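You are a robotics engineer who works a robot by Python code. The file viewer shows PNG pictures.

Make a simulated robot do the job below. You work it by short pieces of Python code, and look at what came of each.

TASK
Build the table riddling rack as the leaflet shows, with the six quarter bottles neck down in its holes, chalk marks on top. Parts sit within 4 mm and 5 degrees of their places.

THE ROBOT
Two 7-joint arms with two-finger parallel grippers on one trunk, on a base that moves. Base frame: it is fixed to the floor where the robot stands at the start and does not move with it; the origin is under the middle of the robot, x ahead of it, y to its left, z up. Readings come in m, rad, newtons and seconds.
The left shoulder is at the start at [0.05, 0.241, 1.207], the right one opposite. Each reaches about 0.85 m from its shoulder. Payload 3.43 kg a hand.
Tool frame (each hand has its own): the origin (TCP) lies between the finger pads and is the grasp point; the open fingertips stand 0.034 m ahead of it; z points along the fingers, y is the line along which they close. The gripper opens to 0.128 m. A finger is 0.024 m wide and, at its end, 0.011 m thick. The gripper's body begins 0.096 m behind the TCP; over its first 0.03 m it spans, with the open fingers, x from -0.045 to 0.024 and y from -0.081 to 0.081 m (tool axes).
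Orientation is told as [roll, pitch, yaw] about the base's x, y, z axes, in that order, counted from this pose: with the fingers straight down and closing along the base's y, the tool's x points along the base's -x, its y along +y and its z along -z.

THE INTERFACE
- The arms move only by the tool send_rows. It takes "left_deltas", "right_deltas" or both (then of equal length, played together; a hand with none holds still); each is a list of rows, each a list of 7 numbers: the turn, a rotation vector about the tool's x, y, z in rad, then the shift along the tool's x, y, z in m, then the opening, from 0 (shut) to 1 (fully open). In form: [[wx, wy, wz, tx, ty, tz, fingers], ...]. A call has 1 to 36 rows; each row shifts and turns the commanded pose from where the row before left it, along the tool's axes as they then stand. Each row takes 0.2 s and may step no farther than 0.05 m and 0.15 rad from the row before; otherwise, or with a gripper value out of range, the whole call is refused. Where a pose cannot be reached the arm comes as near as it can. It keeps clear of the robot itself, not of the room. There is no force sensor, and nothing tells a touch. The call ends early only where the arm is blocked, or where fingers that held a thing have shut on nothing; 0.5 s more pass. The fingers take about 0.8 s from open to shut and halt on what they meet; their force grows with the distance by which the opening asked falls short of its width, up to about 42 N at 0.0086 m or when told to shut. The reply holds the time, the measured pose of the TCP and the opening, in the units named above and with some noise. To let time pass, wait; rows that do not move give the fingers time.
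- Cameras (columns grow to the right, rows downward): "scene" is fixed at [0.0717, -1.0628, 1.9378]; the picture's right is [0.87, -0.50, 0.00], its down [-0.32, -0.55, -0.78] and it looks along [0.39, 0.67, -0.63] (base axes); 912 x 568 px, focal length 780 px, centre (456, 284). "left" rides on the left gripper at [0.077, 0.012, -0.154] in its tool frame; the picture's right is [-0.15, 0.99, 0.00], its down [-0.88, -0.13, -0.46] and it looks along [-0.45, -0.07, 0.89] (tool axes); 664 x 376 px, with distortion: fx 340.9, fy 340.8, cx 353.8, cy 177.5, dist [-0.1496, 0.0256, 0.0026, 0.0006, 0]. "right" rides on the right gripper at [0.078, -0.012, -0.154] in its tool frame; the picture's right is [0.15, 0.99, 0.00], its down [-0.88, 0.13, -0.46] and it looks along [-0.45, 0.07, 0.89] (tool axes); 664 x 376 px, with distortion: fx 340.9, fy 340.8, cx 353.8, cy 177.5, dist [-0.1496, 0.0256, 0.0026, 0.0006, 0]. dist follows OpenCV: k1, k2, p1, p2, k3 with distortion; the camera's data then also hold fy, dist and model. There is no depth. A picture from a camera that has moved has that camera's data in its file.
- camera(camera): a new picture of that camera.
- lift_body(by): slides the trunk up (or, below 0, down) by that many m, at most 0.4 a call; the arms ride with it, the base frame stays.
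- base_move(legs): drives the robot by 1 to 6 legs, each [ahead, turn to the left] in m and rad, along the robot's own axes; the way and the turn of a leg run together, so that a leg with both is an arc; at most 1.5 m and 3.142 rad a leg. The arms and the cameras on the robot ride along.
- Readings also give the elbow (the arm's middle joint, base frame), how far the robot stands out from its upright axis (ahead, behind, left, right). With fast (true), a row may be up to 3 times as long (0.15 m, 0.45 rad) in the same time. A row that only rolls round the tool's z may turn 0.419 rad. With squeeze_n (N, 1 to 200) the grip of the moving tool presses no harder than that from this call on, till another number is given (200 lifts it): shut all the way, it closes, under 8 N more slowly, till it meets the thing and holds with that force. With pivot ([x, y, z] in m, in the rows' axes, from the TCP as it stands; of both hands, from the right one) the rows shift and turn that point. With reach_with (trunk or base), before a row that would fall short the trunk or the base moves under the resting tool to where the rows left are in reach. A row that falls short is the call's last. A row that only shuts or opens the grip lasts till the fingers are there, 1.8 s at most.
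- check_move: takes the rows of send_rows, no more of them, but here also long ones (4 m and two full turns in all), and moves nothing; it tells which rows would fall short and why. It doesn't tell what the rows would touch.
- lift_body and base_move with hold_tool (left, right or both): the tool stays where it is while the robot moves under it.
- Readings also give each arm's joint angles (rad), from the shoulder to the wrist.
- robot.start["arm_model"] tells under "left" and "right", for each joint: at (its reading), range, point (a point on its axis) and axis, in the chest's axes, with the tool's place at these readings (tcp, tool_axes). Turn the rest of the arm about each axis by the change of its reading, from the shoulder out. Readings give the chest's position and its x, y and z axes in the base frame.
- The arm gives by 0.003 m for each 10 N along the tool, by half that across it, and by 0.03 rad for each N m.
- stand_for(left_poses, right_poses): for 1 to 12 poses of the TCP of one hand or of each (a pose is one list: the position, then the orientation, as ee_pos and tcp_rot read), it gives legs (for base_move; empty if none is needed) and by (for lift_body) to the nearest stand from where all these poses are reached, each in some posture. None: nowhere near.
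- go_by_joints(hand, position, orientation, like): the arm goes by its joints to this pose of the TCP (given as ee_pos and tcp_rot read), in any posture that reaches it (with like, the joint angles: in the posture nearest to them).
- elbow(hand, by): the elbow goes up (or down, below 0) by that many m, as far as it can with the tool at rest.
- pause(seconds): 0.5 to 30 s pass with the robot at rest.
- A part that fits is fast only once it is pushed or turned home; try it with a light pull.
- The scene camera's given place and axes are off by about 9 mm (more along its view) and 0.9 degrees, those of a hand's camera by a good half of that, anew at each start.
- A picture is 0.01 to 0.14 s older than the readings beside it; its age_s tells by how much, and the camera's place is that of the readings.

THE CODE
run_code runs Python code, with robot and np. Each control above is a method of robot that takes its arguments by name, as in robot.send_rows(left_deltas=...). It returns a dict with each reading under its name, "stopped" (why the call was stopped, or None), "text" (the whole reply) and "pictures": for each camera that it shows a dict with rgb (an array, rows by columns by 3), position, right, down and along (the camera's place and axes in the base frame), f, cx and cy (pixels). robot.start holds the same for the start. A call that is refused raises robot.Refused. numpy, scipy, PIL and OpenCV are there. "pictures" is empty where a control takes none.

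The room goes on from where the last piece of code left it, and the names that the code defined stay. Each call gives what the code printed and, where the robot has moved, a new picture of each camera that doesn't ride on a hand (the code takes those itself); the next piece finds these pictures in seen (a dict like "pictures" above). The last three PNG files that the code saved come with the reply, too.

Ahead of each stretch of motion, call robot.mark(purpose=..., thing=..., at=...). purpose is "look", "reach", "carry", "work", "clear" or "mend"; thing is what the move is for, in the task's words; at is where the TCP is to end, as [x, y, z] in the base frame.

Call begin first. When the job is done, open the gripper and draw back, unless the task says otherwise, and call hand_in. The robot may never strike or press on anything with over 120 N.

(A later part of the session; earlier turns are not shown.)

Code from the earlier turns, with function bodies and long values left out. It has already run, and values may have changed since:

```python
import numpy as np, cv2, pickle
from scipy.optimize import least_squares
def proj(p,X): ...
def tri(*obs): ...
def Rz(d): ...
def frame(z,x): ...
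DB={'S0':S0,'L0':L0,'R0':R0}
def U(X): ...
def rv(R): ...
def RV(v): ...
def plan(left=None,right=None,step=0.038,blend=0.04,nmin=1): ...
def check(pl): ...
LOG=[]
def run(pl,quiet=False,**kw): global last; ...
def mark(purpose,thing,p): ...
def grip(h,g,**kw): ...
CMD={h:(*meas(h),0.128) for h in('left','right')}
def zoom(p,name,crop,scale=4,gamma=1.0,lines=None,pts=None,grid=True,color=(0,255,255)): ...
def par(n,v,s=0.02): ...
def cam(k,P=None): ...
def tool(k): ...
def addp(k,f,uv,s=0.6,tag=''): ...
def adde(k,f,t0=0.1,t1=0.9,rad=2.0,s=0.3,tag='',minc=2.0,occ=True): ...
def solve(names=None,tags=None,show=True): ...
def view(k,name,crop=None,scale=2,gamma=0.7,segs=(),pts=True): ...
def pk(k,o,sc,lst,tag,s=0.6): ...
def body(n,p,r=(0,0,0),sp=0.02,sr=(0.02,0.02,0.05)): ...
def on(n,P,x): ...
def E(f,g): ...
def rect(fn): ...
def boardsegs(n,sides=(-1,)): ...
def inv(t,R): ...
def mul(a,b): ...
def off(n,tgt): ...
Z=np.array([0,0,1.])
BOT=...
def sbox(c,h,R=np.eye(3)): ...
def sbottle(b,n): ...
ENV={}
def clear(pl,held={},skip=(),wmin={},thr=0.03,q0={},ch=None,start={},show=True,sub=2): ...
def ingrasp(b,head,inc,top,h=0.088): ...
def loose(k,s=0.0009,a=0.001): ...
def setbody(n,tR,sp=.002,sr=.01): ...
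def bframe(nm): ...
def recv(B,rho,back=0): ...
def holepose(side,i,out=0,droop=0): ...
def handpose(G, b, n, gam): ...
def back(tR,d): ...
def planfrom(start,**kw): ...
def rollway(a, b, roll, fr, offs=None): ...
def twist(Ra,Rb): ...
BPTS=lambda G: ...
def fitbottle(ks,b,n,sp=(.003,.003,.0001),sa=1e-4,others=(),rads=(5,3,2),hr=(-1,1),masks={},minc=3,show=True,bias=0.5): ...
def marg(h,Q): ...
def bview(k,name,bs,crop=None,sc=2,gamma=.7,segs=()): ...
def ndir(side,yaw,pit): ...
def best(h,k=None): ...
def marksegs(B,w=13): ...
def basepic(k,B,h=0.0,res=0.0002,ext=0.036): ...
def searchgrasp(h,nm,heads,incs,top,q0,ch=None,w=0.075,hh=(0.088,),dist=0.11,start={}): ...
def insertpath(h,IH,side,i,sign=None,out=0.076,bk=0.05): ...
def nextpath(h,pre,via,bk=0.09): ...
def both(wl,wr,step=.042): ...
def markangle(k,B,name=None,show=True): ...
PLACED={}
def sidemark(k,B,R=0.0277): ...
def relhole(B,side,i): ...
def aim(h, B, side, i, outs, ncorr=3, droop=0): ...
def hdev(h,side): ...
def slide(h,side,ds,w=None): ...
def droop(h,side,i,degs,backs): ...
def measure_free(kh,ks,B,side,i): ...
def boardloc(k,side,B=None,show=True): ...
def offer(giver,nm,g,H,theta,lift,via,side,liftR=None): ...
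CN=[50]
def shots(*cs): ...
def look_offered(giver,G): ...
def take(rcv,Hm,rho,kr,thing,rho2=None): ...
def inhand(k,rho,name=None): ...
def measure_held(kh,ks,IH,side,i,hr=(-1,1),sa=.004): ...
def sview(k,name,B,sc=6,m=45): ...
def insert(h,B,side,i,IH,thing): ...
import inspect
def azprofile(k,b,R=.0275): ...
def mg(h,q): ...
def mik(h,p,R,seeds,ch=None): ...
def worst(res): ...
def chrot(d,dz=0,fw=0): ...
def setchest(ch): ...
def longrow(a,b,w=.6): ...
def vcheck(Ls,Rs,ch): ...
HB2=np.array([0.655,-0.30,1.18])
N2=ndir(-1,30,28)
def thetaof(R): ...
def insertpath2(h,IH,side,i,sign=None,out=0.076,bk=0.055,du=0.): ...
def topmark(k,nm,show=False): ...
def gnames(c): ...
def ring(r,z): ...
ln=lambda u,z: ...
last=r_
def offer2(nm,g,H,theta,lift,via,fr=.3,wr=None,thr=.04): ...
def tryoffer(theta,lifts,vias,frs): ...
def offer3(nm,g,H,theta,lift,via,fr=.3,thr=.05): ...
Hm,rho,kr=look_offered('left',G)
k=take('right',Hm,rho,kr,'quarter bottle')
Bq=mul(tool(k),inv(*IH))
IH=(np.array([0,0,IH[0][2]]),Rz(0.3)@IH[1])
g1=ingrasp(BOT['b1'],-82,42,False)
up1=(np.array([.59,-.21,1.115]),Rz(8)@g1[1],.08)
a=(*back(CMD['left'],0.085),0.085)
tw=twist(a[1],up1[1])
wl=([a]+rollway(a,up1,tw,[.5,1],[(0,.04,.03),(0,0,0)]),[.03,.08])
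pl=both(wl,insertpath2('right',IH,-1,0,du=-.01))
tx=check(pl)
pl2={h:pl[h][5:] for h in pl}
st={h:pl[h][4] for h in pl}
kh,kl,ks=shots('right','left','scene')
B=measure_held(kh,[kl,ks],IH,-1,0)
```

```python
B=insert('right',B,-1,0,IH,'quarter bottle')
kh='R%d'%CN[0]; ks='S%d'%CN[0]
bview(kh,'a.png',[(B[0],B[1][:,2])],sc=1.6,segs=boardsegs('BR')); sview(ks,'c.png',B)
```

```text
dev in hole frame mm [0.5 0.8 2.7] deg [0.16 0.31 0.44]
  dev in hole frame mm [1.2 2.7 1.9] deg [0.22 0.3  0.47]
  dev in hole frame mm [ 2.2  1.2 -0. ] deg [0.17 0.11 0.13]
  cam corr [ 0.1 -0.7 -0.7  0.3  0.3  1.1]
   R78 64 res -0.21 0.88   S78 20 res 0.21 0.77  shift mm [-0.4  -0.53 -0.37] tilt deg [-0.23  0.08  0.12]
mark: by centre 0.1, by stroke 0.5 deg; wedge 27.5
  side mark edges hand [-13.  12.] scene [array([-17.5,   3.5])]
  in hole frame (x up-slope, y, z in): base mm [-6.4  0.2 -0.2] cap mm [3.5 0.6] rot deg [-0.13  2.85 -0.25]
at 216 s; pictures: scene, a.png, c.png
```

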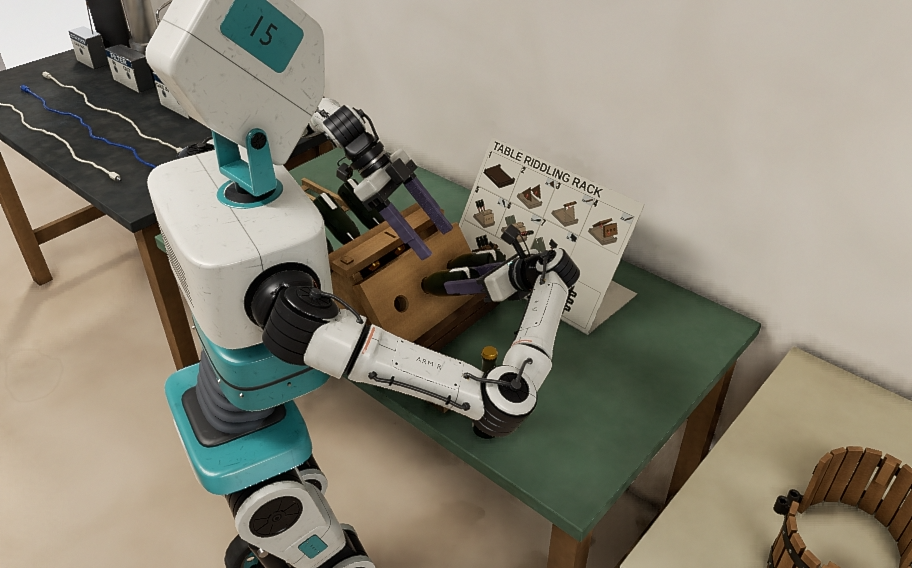

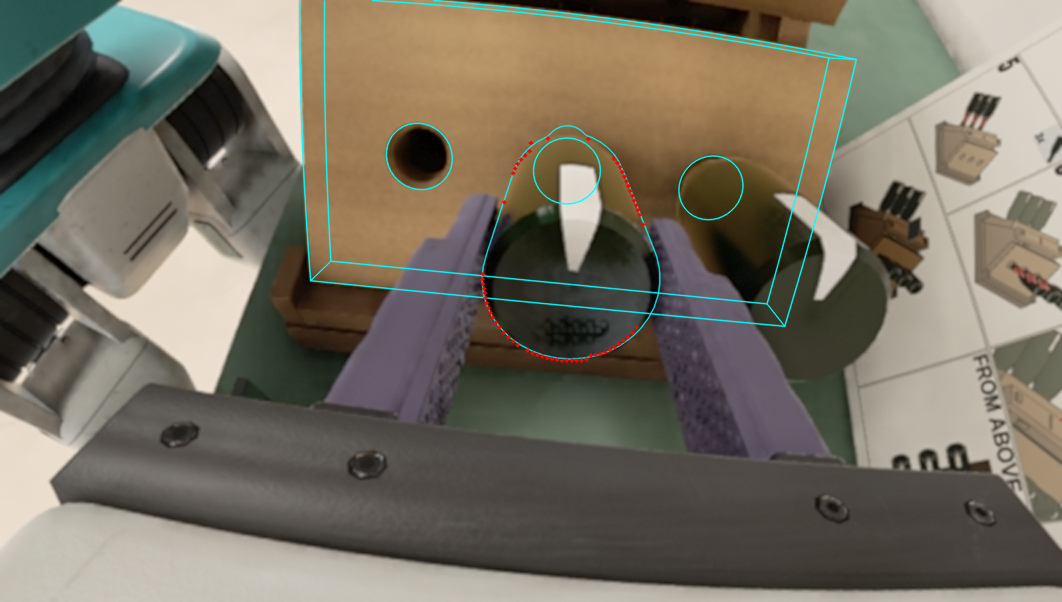

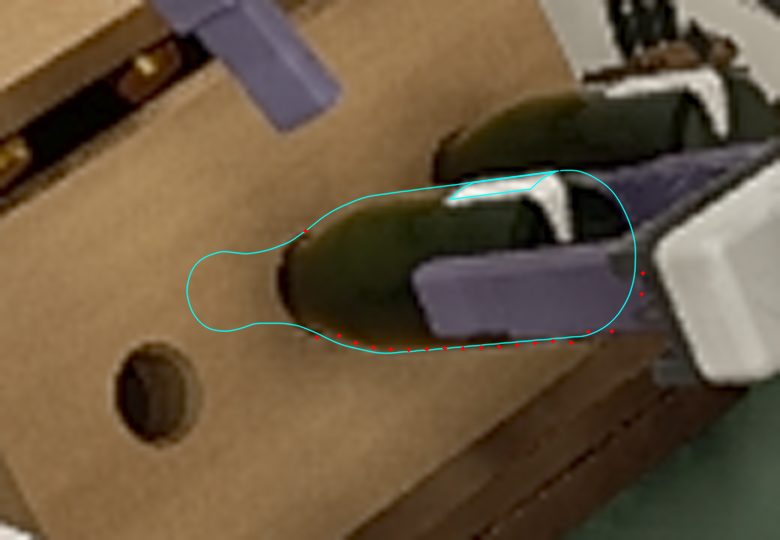

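```python
sc_=np.array([.49,-.322,.87])
vis=[]
for k_ in DB:
    try:
        c=cam(k_); d_=(sc_-c['position'])@c['along']; uv=proj(c,sc_); Hh,Ww=c['rgb'].shape[:2]
        ang=np.degrees(np.arccos(d_/np.linalg.norm(sc_-c['position'])))
        if d_>0 and ang<55 and 0<uv[0]<Ww and 0<uv[1]<(Hh if k_[0]=='S' else 275) and k_[0]!='S': vis.append((k_,uv.round().tolist(),round(float(d_),2)))
    except Exception as e: pass
print(vis)
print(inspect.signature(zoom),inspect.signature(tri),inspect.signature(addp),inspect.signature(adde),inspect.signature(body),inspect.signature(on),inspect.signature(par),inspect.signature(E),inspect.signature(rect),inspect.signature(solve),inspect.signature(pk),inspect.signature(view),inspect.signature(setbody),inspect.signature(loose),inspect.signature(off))
zoom(DB['S56'],'a.png',(400,345,480,425),11,.7)
zoom(DB['R77'],'b.png',(155,180,235,270),10,.6)
zoom(DB['L77'],'c.png',(190,0,280,70),10,.6)
```

```text
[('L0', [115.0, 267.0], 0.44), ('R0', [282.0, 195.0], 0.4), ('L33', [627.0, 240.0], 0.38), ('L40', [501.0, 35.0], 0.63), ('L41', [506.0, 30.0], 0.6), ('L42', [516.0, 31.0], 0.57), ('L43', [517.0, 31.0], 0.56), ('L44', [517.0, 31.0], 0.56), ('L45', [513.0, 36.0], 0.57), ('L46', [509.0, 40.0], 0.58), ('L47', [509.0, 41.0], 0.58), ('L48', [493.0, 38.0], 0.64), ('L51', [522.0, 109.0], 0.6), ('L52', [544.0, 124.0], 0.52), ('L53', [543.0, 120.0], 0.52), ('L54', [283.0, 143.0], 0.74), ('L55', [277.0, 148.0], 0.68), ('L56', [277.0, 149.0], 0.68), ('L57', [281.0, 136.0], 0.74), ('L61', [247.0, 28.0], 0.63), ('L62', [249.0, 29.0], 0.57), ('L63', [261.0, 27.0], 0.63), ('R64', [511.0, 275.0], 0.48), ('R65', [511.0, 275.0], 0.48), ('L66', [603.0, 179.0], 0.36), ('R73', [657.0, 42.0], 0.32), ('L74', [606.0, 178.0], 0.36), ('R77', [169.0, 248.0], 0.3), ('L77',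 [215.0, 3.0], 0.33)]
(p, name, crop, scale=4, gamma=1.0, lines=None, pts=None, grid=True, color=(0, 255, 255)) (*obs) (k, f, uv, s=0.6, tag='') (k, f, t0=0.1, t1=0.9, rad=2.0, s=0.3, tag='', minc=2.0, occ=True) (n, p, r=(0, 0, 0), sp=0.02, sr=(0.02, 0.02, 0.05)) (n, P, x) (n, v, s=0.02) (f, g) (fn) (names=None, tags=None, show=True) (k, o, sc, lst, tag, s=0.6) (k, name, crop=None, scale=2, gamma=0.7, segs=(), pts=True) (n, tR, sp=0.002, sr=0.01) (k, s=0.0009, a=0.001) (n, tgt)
at 216 s; pictures: a.png, b.png, c.png
```

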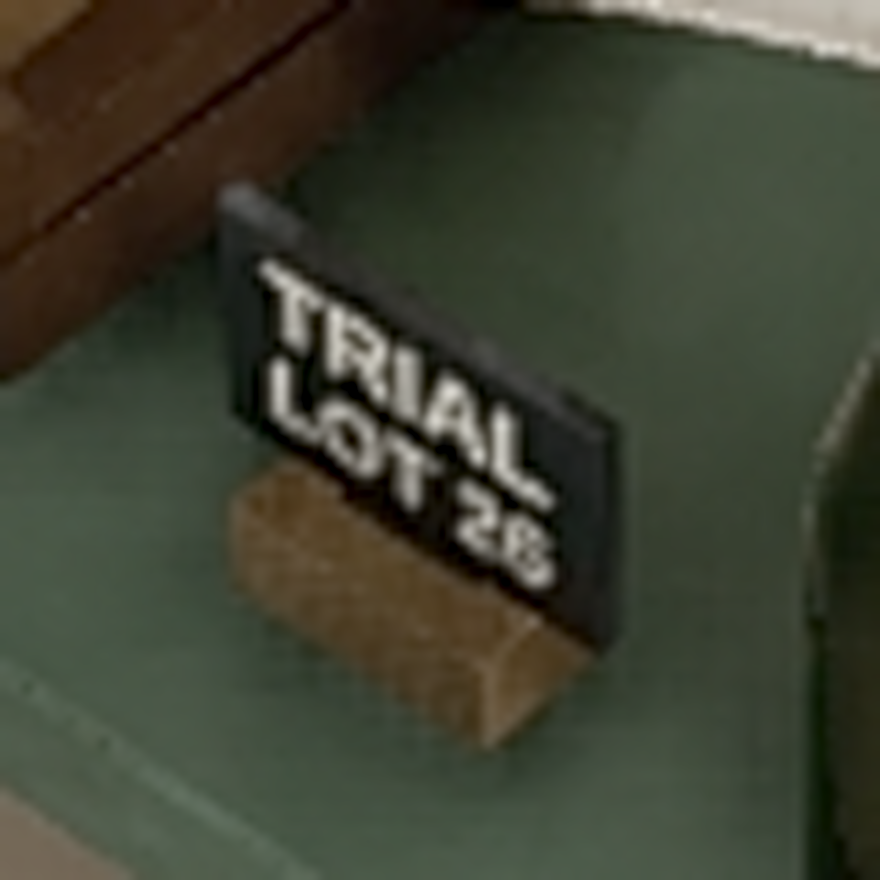

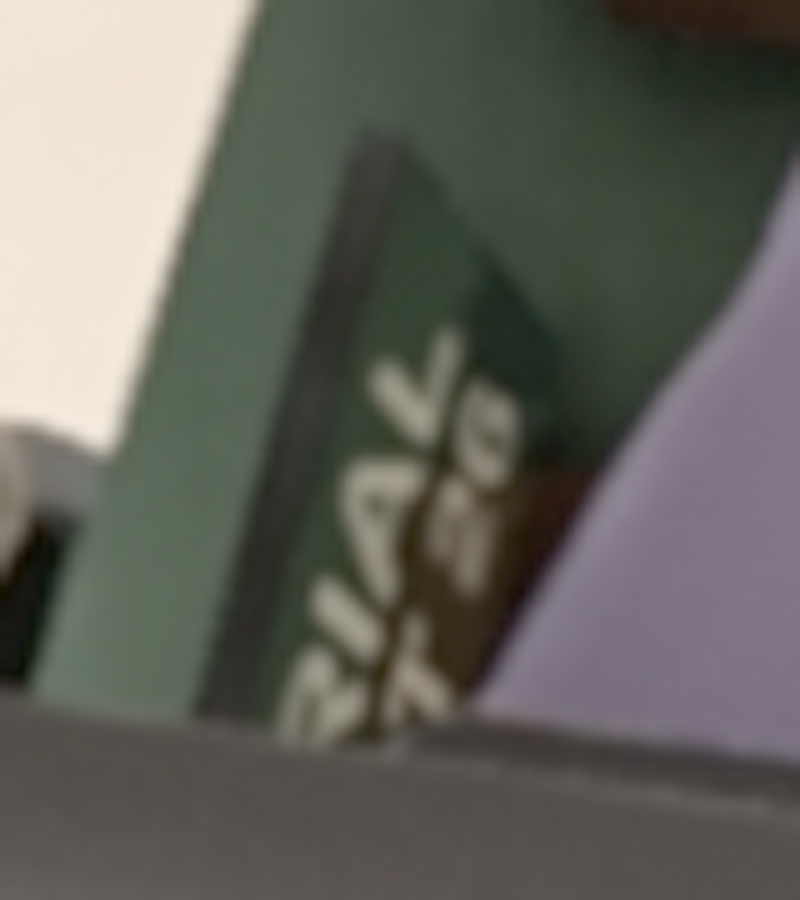

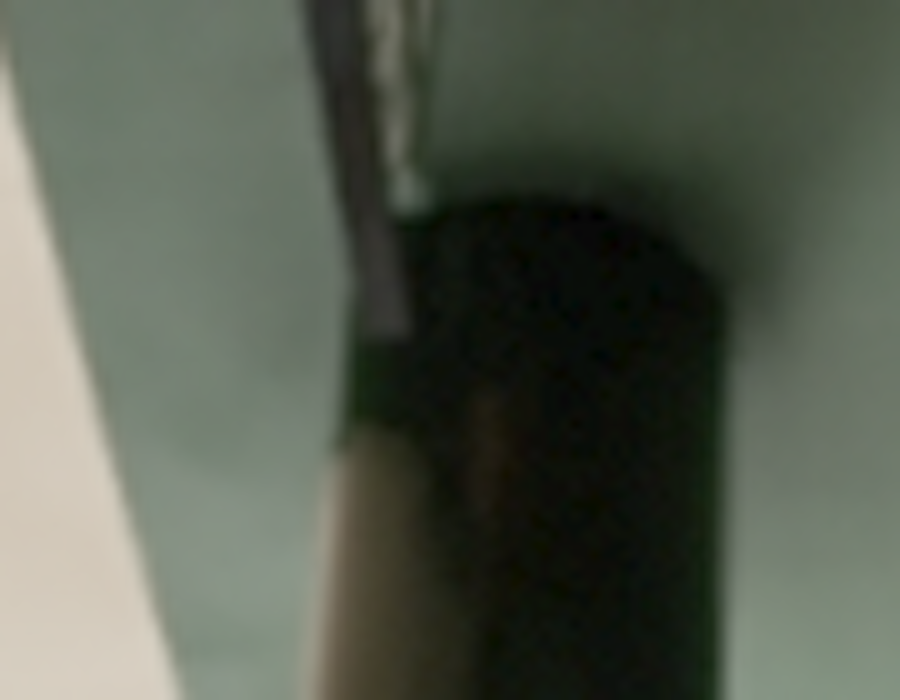

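```python
SO=[]
def spk(k,o,sc,lst,s=.5):
    for c_,uv in lst: SO.append((k,np.array(c_,float),np.array(o)+np.array(uv)/sc,s))
spk('S56',(400,345),11,[((-1,1,0),(217,197)),((1,1,0),(245,180)),((-1,-1,0),(602,437)),((1,-1,0),(627,420)),((-1,1,-1),(235,410)),((-1,-1,-1),(602,657))])
spk('R77',(155,180),10,[((-1,1,0),(358,127)),((1,1,0),(408,135))],.8)
spk('L77',(190,0),10,[((-1,-1,0),(362,341)),((1,-1,0),(413,337))],.8)
def slp(x,c_): return x[:3]+RV(x[3:6])@(c_*x[6:9])
def slfit(x0,sp=(.05,.05,.05,.01,.01,.2,.0005,.01,.02)):
    f=lambda x:np.r_[np.concatenate([(proj(cam(k),slp(x,c_))-uv)/s for k,c_,uv,s in SO]),(x-x0)/np.array(sp)]
    r=least_squares(f,x0); print('slate',r.x.round(4),'rms',np.sqrt(np.mean(r.fun**2)).round(2)); return r.x
def slsegs(x):
    C=[slp(x,np.array(c_)) for c_ in[(-1,-1,0),(-1,1,0),(1,1,0),(1,-1,0),(-1,-1,-1),(-1,1,-1),(1,1,-1),(1,-1,-1)]]
    return [(C[i],C[j]) for i,j in[(0,1),(1,2),(2,3),(3,0),(4,5),(5,6),(6,7),(7,4),(0,4),(1,5),(2,6),(3,7)]]
XS=slfit(np.array([.49,-.32,.89,0,0,0,.0028,.04,.05]))
for k_,nm_ in(('R0','a.png'),('L33','b.png'),('L66','c.png')):
    c=proj(cam(k_),XS[:3]-[0,0,.03]).astype(int); c=np.minimum(c,[614,326]); view(k_,nm_,(c[0]-50,c[1]-50,c[0]+50,c[1]+50),8,.6,slsegs(XS),pts=False)
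```

```text
slate [ 0.5012 -0.3128  0.8785 -0.0085  0.0001 -0.0197  0.0029  0.0452  0.0539] rms 0.42
at 216 s; pictures: a.png, b.png, c.png
```

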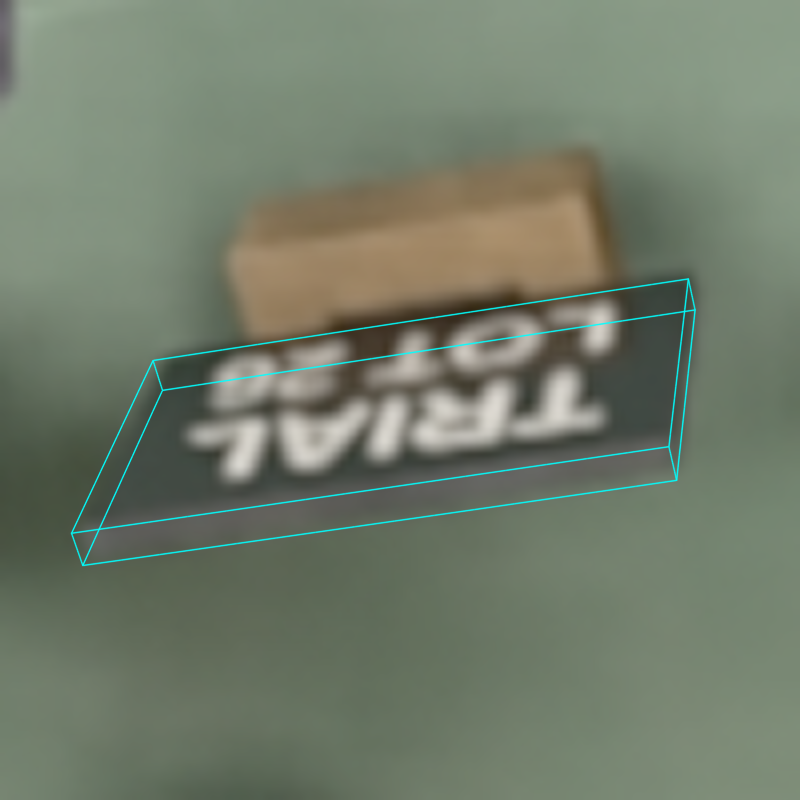

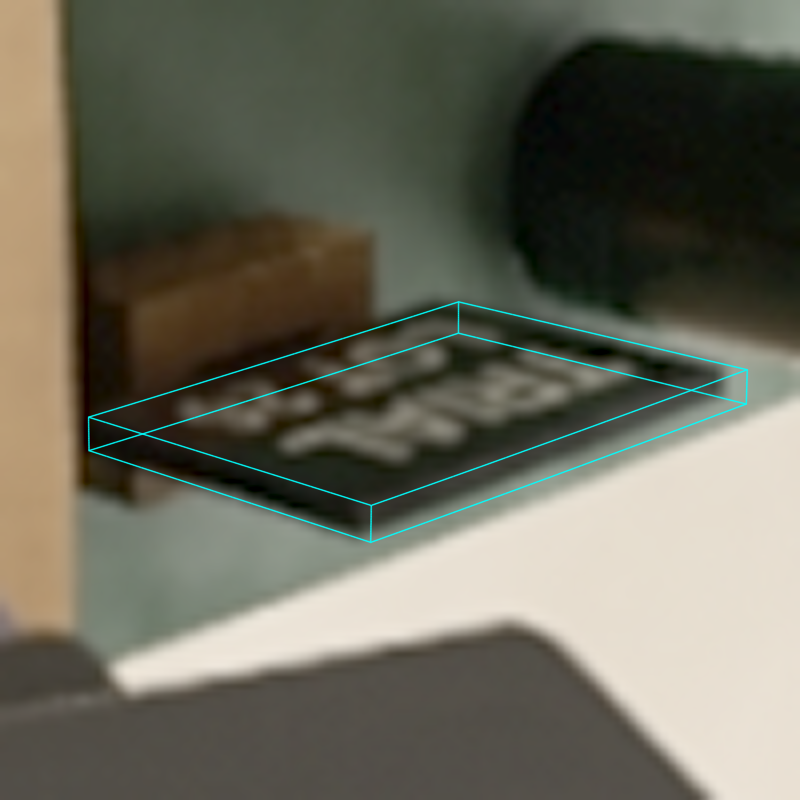

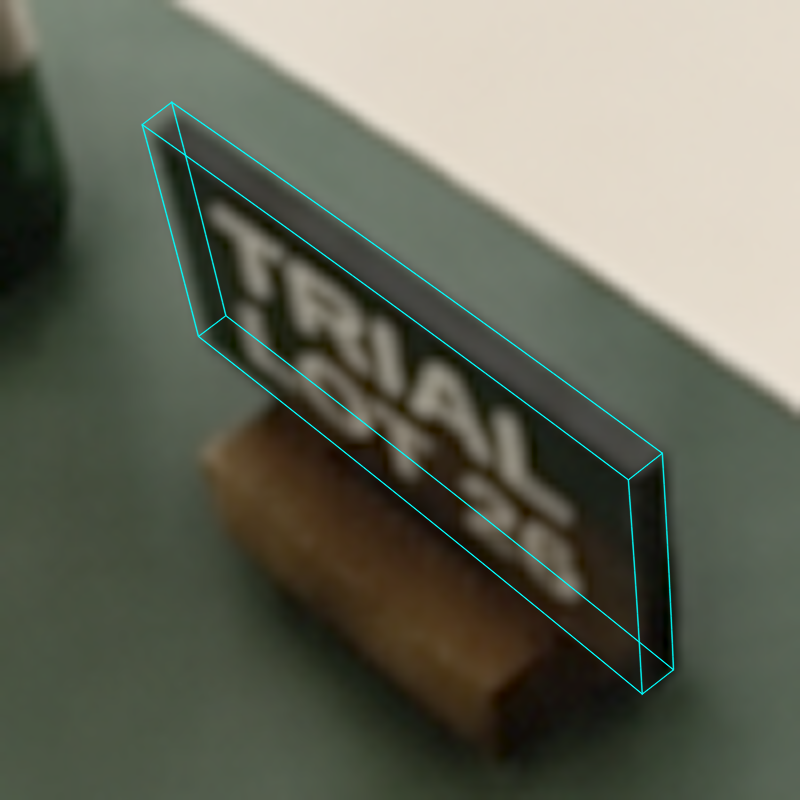

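```python
ENV['slate']=sbox(np.array([.5012,-.312,.84]),np.array([.004,.046,.04])); ENV['sholder']=sbox(np.array([.5012,-.312,.812]),np.array([.017,.032,.013]))
g1=ingrasp(BOT['b1'],-85,45,False); pre1=back(g1,.11)
rw=(*recv((HB2,frame(N2,Z)),25,.16),.08)
mark('clear','quarter bottle',rw[0]); grip('right',0.064,quiet=True); print(last['right_grip_width'])
kh,kl,ks=shots('right','left','scene'); Bf=measure_free(kh,[kl,ks],B,-1,0)
bview(kh,'a.png',[(Bf[0],Bf[1][:,2])],sc=1.6,segs=marksegs(Bf))
PLACED['b2']=Bf; ENV['p2']=sbottle(Bf[0],Bf[1][:,2])
a=(*back(CMD['right'],0.07),0.064); tw=twist(a[1],rw[1]); print(tw)
pr_=plan(right=[a]+rollway(a,rw,tw,[.5,1],[(.01,-.05,.0),(0,0,0)]),blend=[.025,.1],step=.042)
pl_=plan(left=[(np.array([.535,-.29,1.09]),Rz(3)@g1[1],.08),(*pre1,.08),(*g1,.075)],step=.036,blend=[.06,.05])
nr,nl=len(pr_['right']),len(pl_['left']); dl=5; n=max(nr,nl+dl); print(nr,nl)
pl={'right':pr_['right']+[pr_['right'][-1]]*(n-nr),'left':[CMD['left']]*(n-nl)+pl_['left']}
qq,res=clear(pl,thr=.06); print(check(pl))
```

```text
0.0642
R79 t.long1 edge n 15 mean 0.77 sd 0.20
  cam corr [-1.7  0.2  0.   1.1 -0.8  1.5]
   R79 93 res -0.88 0.75   L79 20 res -0.08 1.21   S79 19 res 0.03 0.77  shift mm [-0.04 -0.79  0.02] tilt deg [-0.24 -0.09 -0.14]
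mark: by centre -1.2, by stroke 0.1 deg; wedge 28.1
  side mark edges (np.float64(-14.250000000000002), np.float64(11.25))
  in hole frame (x up-slope, y, z in): base mm [-6.9  0.1 -0.9] cap mm [2.2 1.1] rot deg [-0.32  2.6  -1.16]
38.23990224098108
11 12
left maxerr 0.0002 q [ 1.1  -0.03 -1.63  1.66  0.61 -0.93  0.72] margins [1.5  0.37 0.94 0.18 1.58 0.64 2.2 ] elb [0.613 0.014 1.063]
right maxerr 0.0000 q [ 1.43  1.2  -0.86  1.75 -0.78  1.32 -0.26] margins [1.54 1.06 1.48 0.76 1.82 0.57 1.77] elb [ 0.233 -0.634  1.2  ]
  clear: r.fing-p2 4mm@0.5; l.upper-chest 5mm@17; l.fing-b1 9mm@17; r.fing-p3 11mm@0.5; l.upper-ridge 12mm@17; l.upper-BL 18mm@17; l.fore-ridge 21mm@17; l.body-b1 24mm@17; l.fore-tenon-1 27mm@17; l.cam-slate 32mm@17; l.fore-BR 35mm@17; l.fore-BL 38mm@17; l.upper-tenon-1 41mm@17; l.fore-gable-1 48mm@17; l.body-p2 49mm@13.5; l.fing-slate 53mm@16.5; l.upper-gable-1 54mm@17; r.body-b1 55mm@2.5; l.fing-table 56mm@17; l.upper-p4 58mm@14; l.cam-BR 59mm@13.5; l.body-slate 59mm@17 | rows 17
every row is in reach
at 217 s; pictures: scene, a.png
```

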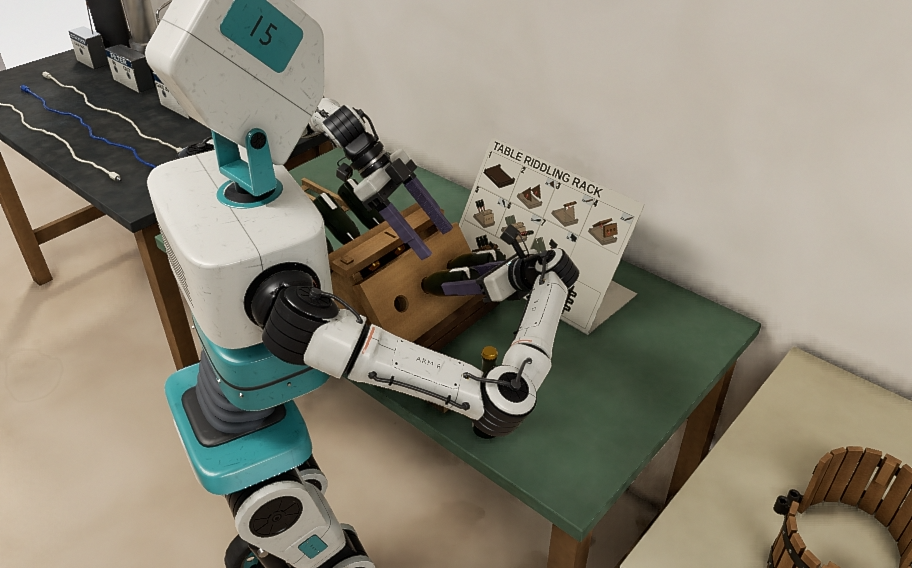

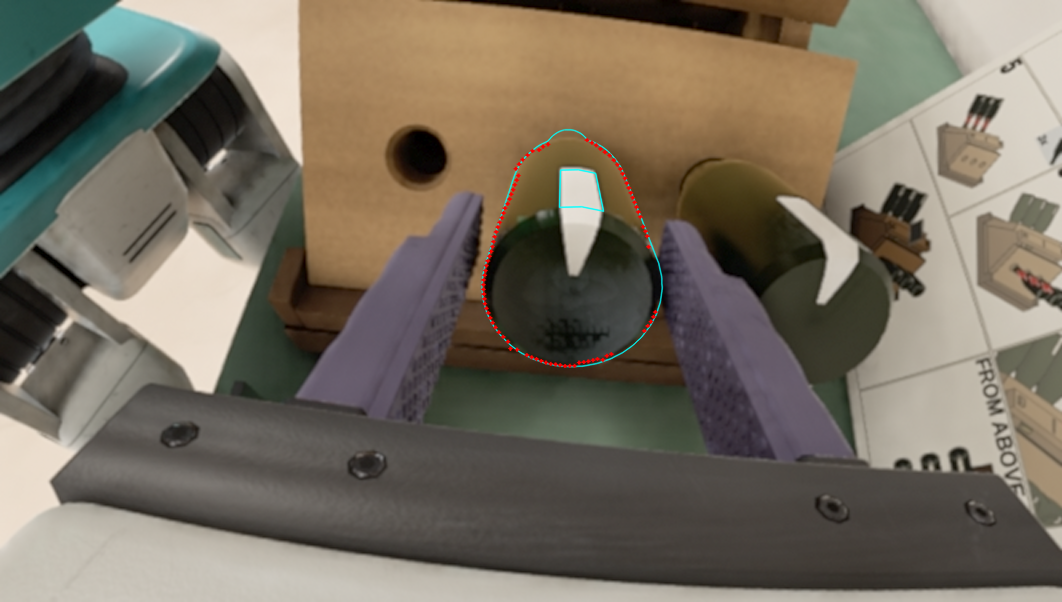

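```python
mark('reach','quarter bottle',g1[0])
r_=robot.elbow(hand='left',by=0.065); print(r_['stopped'],r_['left_joint angles'],U(r_['left_elbow'])); last=r_
print(type(LOG[-1]))
if isinstance(LOG[-1],dict): LOG.append(r_)
print((best('left')[0]-CMD['left'][0])*1e3,np.degrees(rv(best('left')[1]@CMD['left'][1].T)))
qq,res=clear(pl,thr=.06); print(check(pl))
```

```text
None [1.747, 0.667, -1.391, 2.334, 1.353, -1.147, 0.827] [0.6585 0.2129 1.253 ]
<class 'tuple'>
[-1.6018 -2.4275  1.7059] [-0.1994  0.0337  0.1437]
left maxerr 0.0002 q [ 1.28 -0.05 -1.79  1.66  0.65 -0.82  0.91] margins [1.22 0.35 0.77 0.18 1.51 0.86 2.02] elb [0.63  0.001 1.112]
right maxerr 0.0000 q [ 1.43  1.2  -0.86  1.75 -0.78  1.32 -0.26] margins [1.54 1.06 1.48 0.76 1.82 0.57 1.77] elb [ 0.233 -0.634  1.2  ]
  clear: r.fing-p2 4mm@0.5; l.upper-chest 7mm@17; l.fing-b1 9mm@17; r.fing-p3 11mm@0.5; l.body-b1 24mm@17; l.cam-slate 32mm@17; l.body-p2 49mm@13.5; l.fing-slate 53mm@16.5; l.upper-ridge 54mm@17; r.body-b1 55mm@2.5; l.fing-table 56mm@17; l.fore-ridge 56mm@17; l.cam-BR 59mm@13.5; l.body-slate 59mm@17 | rows 17
every row is in reach
at 218 s; pictures: scene
```

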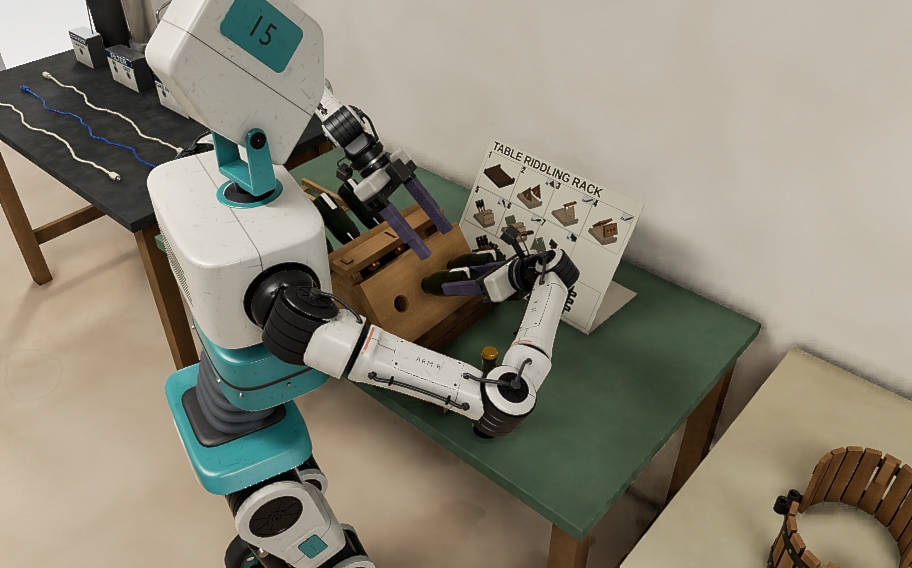

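```python
run(pl)
kl,kr,ks=shots('left','right','scene')
b_,n_=fitbottle([kl],BOT['b1'],Z,rads=(5,3,2),bias=.7); lp,lR=tool(kl); print(b_,(b_+[0,0,.088]-lp)@lR)
bview(kl,'a.png',[(b_,n_)],sc=1.6,segs=slsegs(XS)); bview(kr,'b.png',[],sc=1.6)
```

```text
right p [ 0.5881 -0.4174  1.2517] err mm [ 1.6  1.1 -1.1] rot deg [ 0.27 -0.01 -0.  ] w 0.0784 
   q [1.436, 1.199, -0.873, 1.749, -0.773, 1.319, -0.258] elb [ 0.2339 -0.6341  1.2012]
left p [ 0.5081 -0.4297  0.8881] err mm [-0.9 -1.7 -0.2] rot deg [-0.27  0.06 -0.13] w 0.0755 
   q [1.285, -0.056, -1.798, 1.663, 0.649, -0.813, 0.923] elb [ 0.6264 -0.0033  1.1125]
  t 222.1 chest [ 0.2373 -0.08    1.2047] stopped None
   L80 106 res -0.36 0.96  shift mm [ 0.42  6.61 -0.02] tilt deg [ 0.  0. -0.]
[ 0.5094 -0.4214  0.8003] [ 0.0069  0.0019 -0.0049]
at 222 s; pictures: scene, a.png, b.png
```

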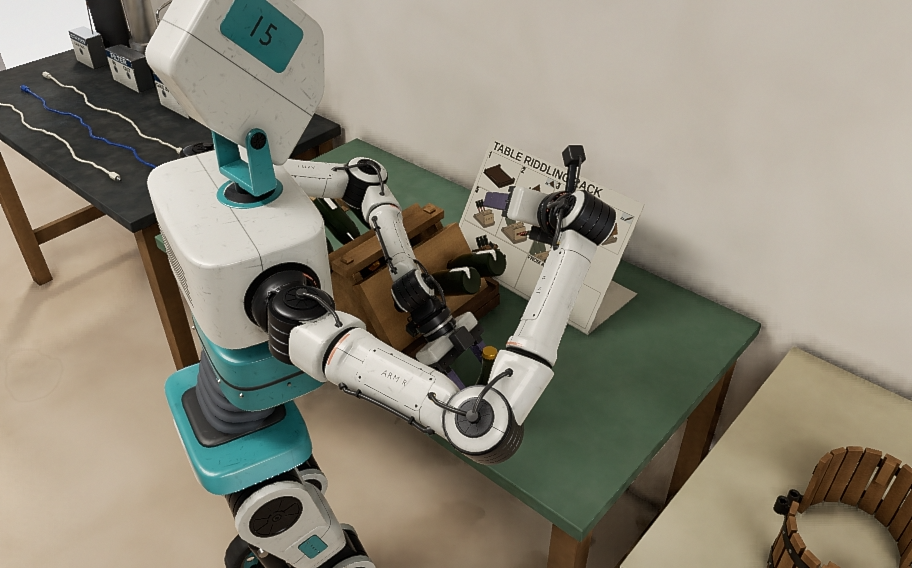

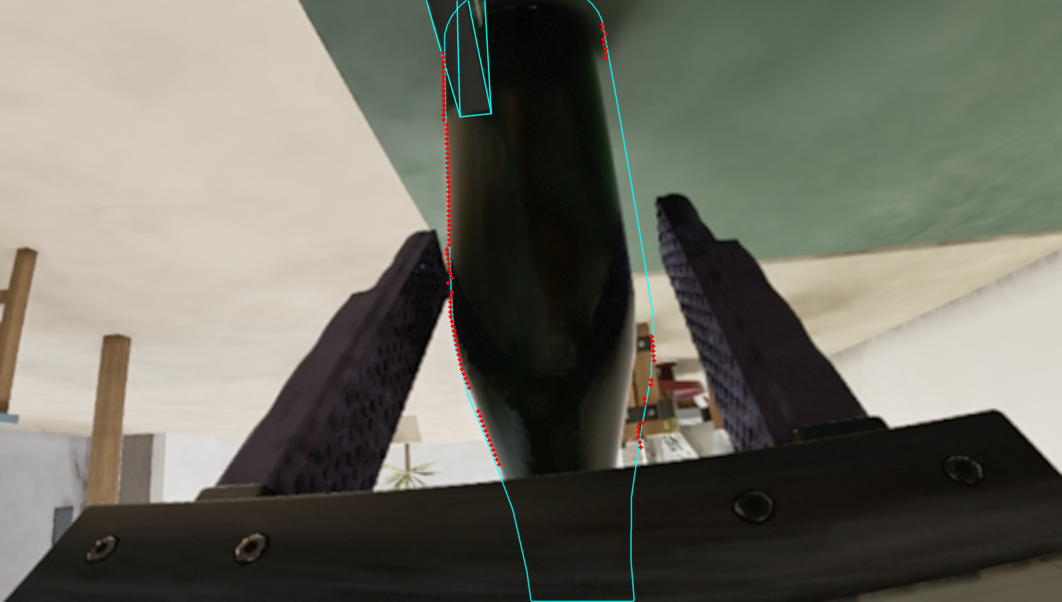

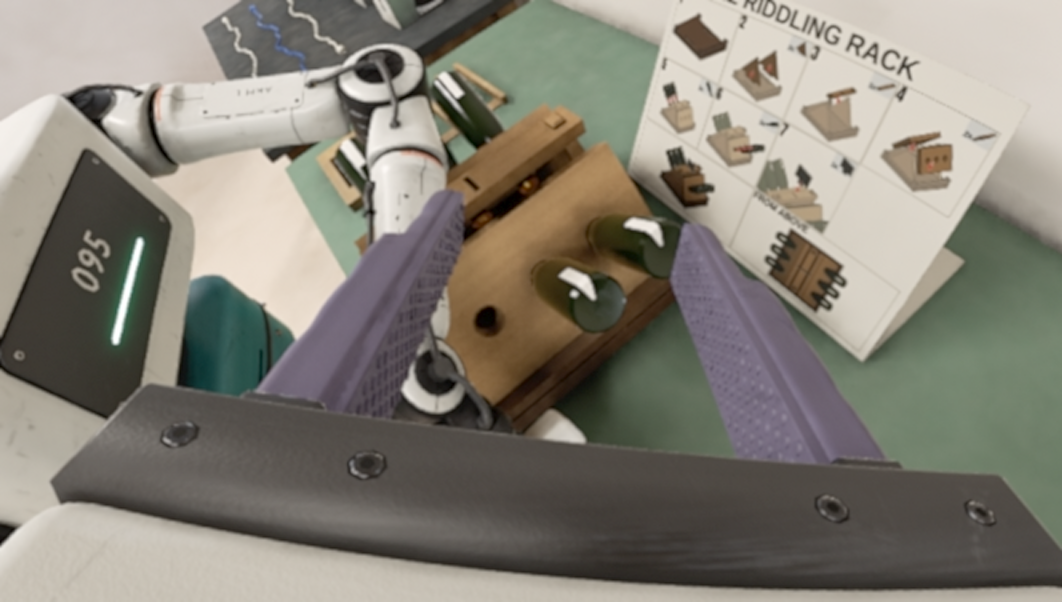

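```python
b_,n_=fitbottle([kl],BOT['b1']+[-.003,-.002,0],Z,sp=(.002,.001,.0001),rads=(3,2),bias=.7); d=(b_+[0,0,.088]-lp)@lR; print(b_,d)
bview(kl,'a.png',[(b_,n_)],(220,0,460,320),2)
assert abs(d[1])<.004
p,R_,w=CMD['left']
if abs(d[1])>.0012: p=p+R_[:,1]*d[1]; run({'left':[(p,R_,.068),(p,R_,0.)]},quiet=True)
else: grip('left',0.0,quiet=True)
print(last['left_grip_width']); assert .051<last['left_grip_width']<.057
nm='b1'; g=CMD['left'][:2]; BOT['b1']=g[0]-[0,0,.088]
G=mul(inv(*bframe(nm)),g); H=handpose(G,HB2,N2,-30); gh=mul(H,G); print(thetaof(H[1]))
for via,fr in(([.56,-.33,1.10],.12),([.59,-.28,1.13],.2),([.57,-.29,1.13],.3),([.54,-.29,1.11],.2)):
    print(via,fr); offer3(nm,g,H,25,np.array([0,.0,.12]),via,fr)
```

```text
L80 107 res -0.76 0.69  shift mm [ 0.75  0.07 -0.01] tilt deg [ 0.  0. -0.]
[ 0.5067 -0.4299  0.8003] [ 0.001  -0.0015  0.0009]
0.0542
-155.0
[0.56, -0.33, 1.1] 0.12
left maxerr 0.0002 q [ 1.18  0.85 -1.12  1.89  2.17 -0.6   1.87] margins [1.39 0.34 0.77 0.53 0.69 1.02 1.14] elb [0.629 0.273 1.129]
right maxerr 0.0001 q [ 1.4   1.1  -0.94  1.85 -0.9   1.14 -0.18] margins [1.53 1.36 1.62 0.66 1.97 0.69 2.74] elb [ 0.263 -0.629  1.19 ]
  clear: l.held-table 4mm@0.5; l.upper-chest 7mm@0.5; l.cam-slate 36mm@0.5; l.held-slate 43mm@2.5; l.held-other 49mm@25 | rows 25
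every row is in reach
[0.59, -0.28, 1.13] 0.2
left maxerr 0.0002 q [ 1.22  0.86 -1.18  1.89  2.23 -0.58  1.83] margins [1.4  0.34 0.77 0.5  0.63 1.01 1.17] elb [0.631 0.275 1.138]
right maxerr 0.0001 q [ 1.4   1.1  -0.94  1.85 -0.9   1.14 -0.18] margins [1.53 1.36 1.62 0.66 1.97 0.69 2.74] elb [ 0.263 -0.629  1.19 ]
  clear: l.held-table 4mm@0.5; l.upper-chest 7mm@0.5; l.cam-slate 36mm@0.5; l.held-slate 43mm@2.5; l.held-other 49mm@25 | rows 25
every row is in reach
[0.57, -0.29, 1.13] 0.3
left maxerr 0.0002 q [ 1.15  0.84 -1.09  1.89  2.15 -0.62  1.88] margins [1.44 0.34 0.77 0.5  0.72 1.02 1.12] elb [0.629 0.271 1.123]
right maxerr 0.0001 q [ 1.4   1.1  -0.94  1.85 -0.9   1.14 -0.18] margins [1.53 1.36 1.62 0.66 1.97 0.69 2.74] elb [ 0.263 -0.629  1.19 ]
  clear: l.held-table 4mm@0.5; l.upper-chest 7mm@0.5; l.cam-slate 36mm@0.5; l.held-slate 43mm@2.5; l.held-other 49mm@24 | rows 24
every row is in reach
[0.54, -0.29, 1.11] 0.2
left maxerr 0.0002 q [ 1.16  0.84 -1.1   1.89  2.15 -0.61  1.88] margins [1.43 0.34 0.77 0.4  0.71 1.   1.12] elb [0.629 0.272 1.125]
right maxerr 0.0001 q [ 1.4   1.1  -0.94  1.85 -0.9   1.14 -0.18] margins [1.53 1.36 1.62 0.66 1.97 0.69 2.74] elb [ 0.263 -0.629  1.19 ]
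  clear: l.held-table 4mm@0.5; l.upper-chest 7mm@0.5; l.cam-slate 36mm@0.5; l.held-slate 43mm@2.5; l.held-other 49mm@25 | rows 25
every row is in reach
at 223 s; pictures: scene, a.png
```

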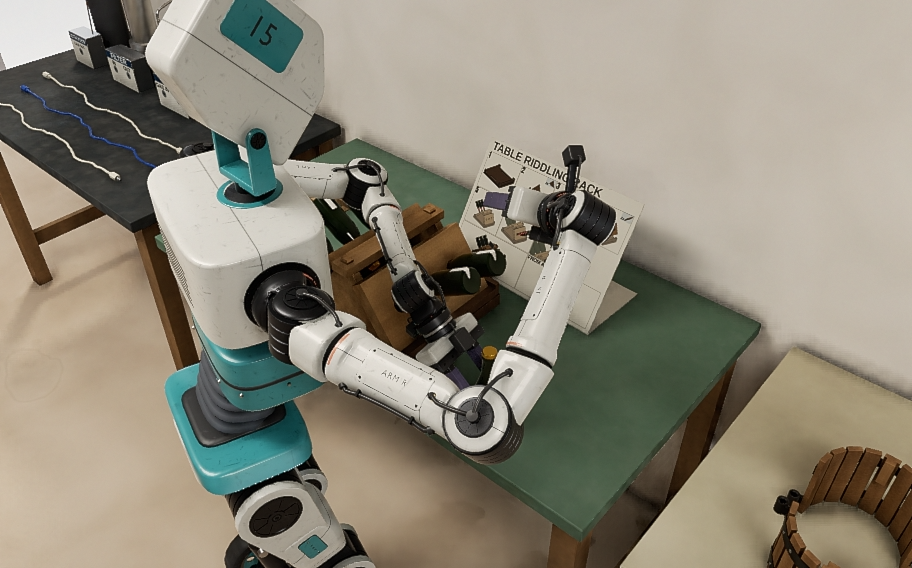

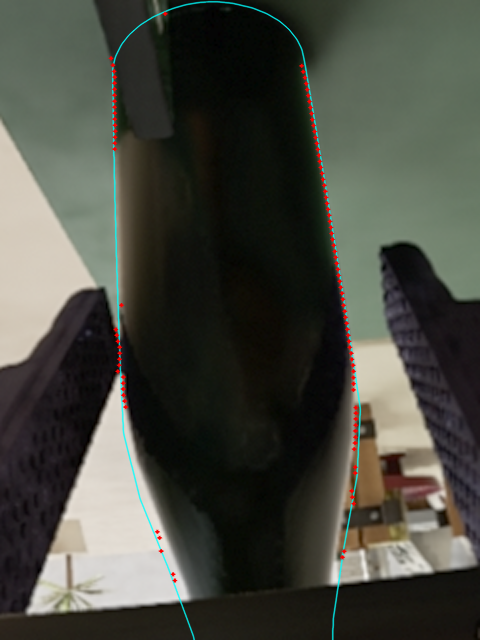

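```python
pl,G,gh,ok,res=offer3(nm,g,H,25,np.array([0,.0,.12]),[.59,-.29,1.125],.22); assert ok
assert all(v[0]>.02 for k,v in res.items() if k[2] not in('table','chest'))
ENV.pop(nm); BOT.pop(nm)
mark('carry','quarter bottle',gh[0]); run(pl)
Hm,rho,kr=look_offered('left',G)
```

```text
left maxerr 0.0002 q [ 1.21  0.86 -1.16  1.89  2.21 -0.58  1.84] margins [1.41 0.34 0.77 0.53 0.65 1.02 1.16] elb [0.63  0.274 1.135]
right maxerr 0.0001 q [ 1.4   1.1  -0.94  1.85 -0.9   1.14 -0.18] margins [1.53 1.36 1.62 0.66 1.97 0.69 2.74] elb [ 0.263 -0.629  1.19 ]
  clear: l.held-table 4mm@0.5; l.upper-chest 7mm@0.5; l.cam-slate 36mm@0.5; l.held-slate 43mm@2.5; l.held-other 49mm@25 | rows 25
every row is in reach
left p [ 0.692  -0.234   1.1405] err mm [-1.8 -1.3  1.8] rot deg [ 0.02 -0.33 -0.02] w 0.0542 
   q [1.189, 0.848, -1.131, 1.897, 2.166, -0.595, 1.88] elb [0.6307 0.2724 1.1299]
right p [ 0.6212 -0.3614  1.2156] err mm [ 1.6 -0.2 -2. ] rot deg [0.29 0.18 0.26] w 0.0784 
   q [1.389, 1.094, -0.932, 1.852, -0.899, 1.145, -0.18] elb [ 0.2661 -0.6284  1.1876]
  t 229.2 chest [ 0.2375 -0.0801  1.2045] stopped None
   R81 50 res -0.57 0.48   S81 22 res -0.21 0.96   L81 77 res -0.73 0.76  shift mm [-0.83  0.74  0.45] tilt deg [0.15 0.02 0.17]
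   R81 56 res -0.61 0.43  shift mm [0.38 0.19 0.32] tilt deg [0. 0. 0.]
mark: by centre -156.9, by stroke -157.4 deg; wedge 22.4
mark from top -157 rho -178 bottle in tool [-0.0005 -0.0028  0.0758] [ 0.0022 -0.0009  1.    ]
at 229 s; pictures: scene, a.png
```

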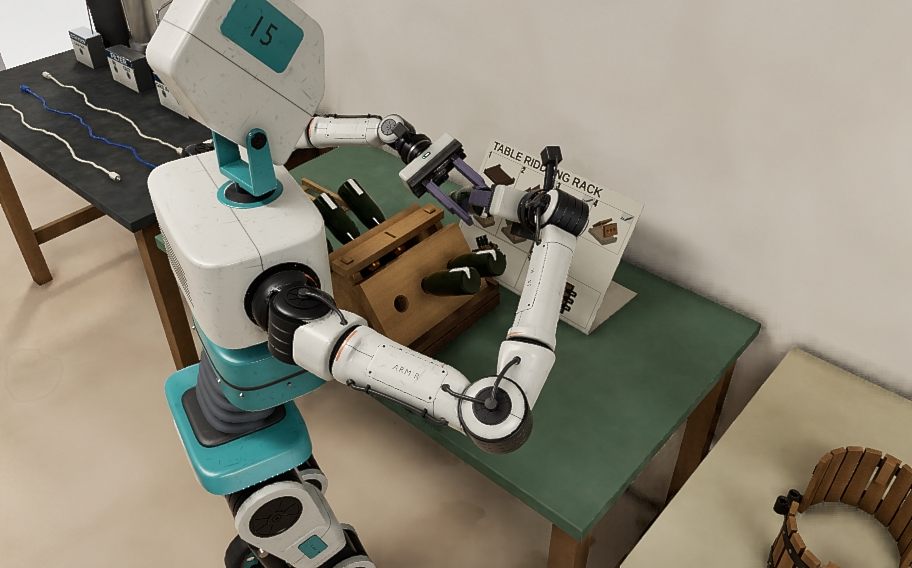

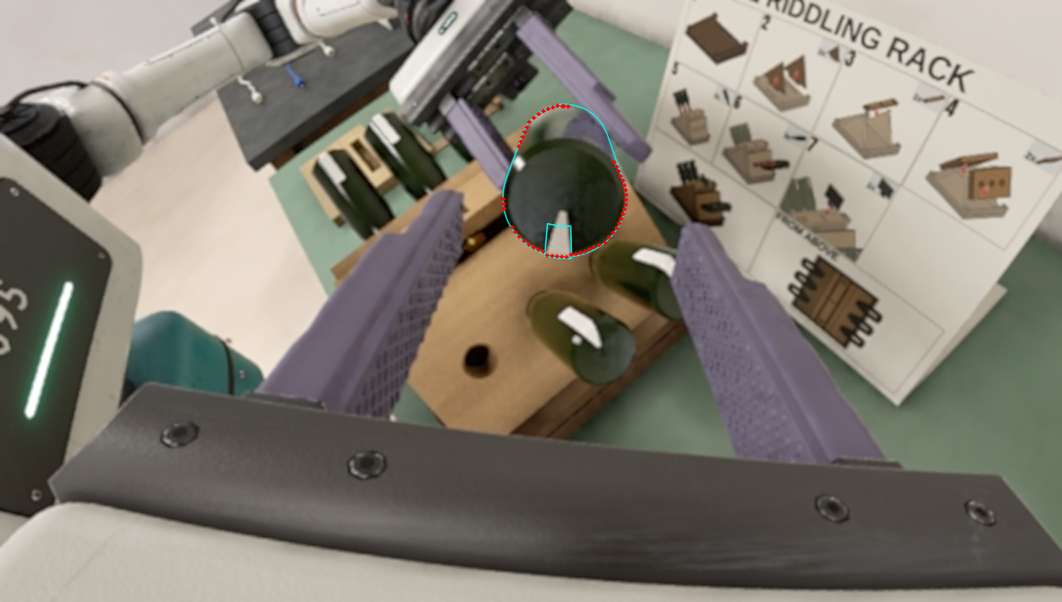

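```python
k=take('right',Hm,rho,kr,'quarter bottle')
IH=inhand(k,rho,'a.png'); print(IH)
```

```text
right maxerr 0.0001 q [ 1.37  0.95 -1.03  1.91 -1.07  0.98 -0.08] margins [1.58 1.35 1.53 0.61 1.79 0.87 2.82] elb [ 0.308 -0.616  1.176]
  clear: r.fing-other 21mm@6 | rows 6
   R82 70 res -0.58 0.77  shift mm [-0.16 -0.93 -0.14] tilt deg [-0.06  0.03 -0.  ]
in tool [-0.001  -0.0011 -0.0069] [-0.0041  0.0077  1.    ]
right p [ 0.6564 -0.2959  1.1806] err mm [2.6 1.5 0.7] rot deg [0.41 0.51 0.26] w 0.0547 
   q [1.365, 0.937, -1.025, 1.894, -1.072, 0.99, -0.07] elb [ 0.3116 -0.6134  1.1753]
  t 232.2 chest [ 0.2375 -0.0801  1.2045] stopped None
   R83 81 res -0.03 1.2  shift mm [-1.04 -1.01  0.06] tilt deg [-0.21  0.03 -0.15]
mark: by centre 0.4, by stroke -1.0 deg; wedge 21.9
tool in bottle [-0.0007 -0.0001  0.0063] axis in tool [-0.0018  0.0041  1.    ] rho -178.4
(array([-0.0007, -0.0001,  0.0063]), array([[-0.9996,  0.0275, -0.0019],
       [-0.0275, -0.9996,  0.004 ],
       [-0.0018,  0.0041,  1.    ]]))
at 233 s; pictures: scene, b.png, a.png
```

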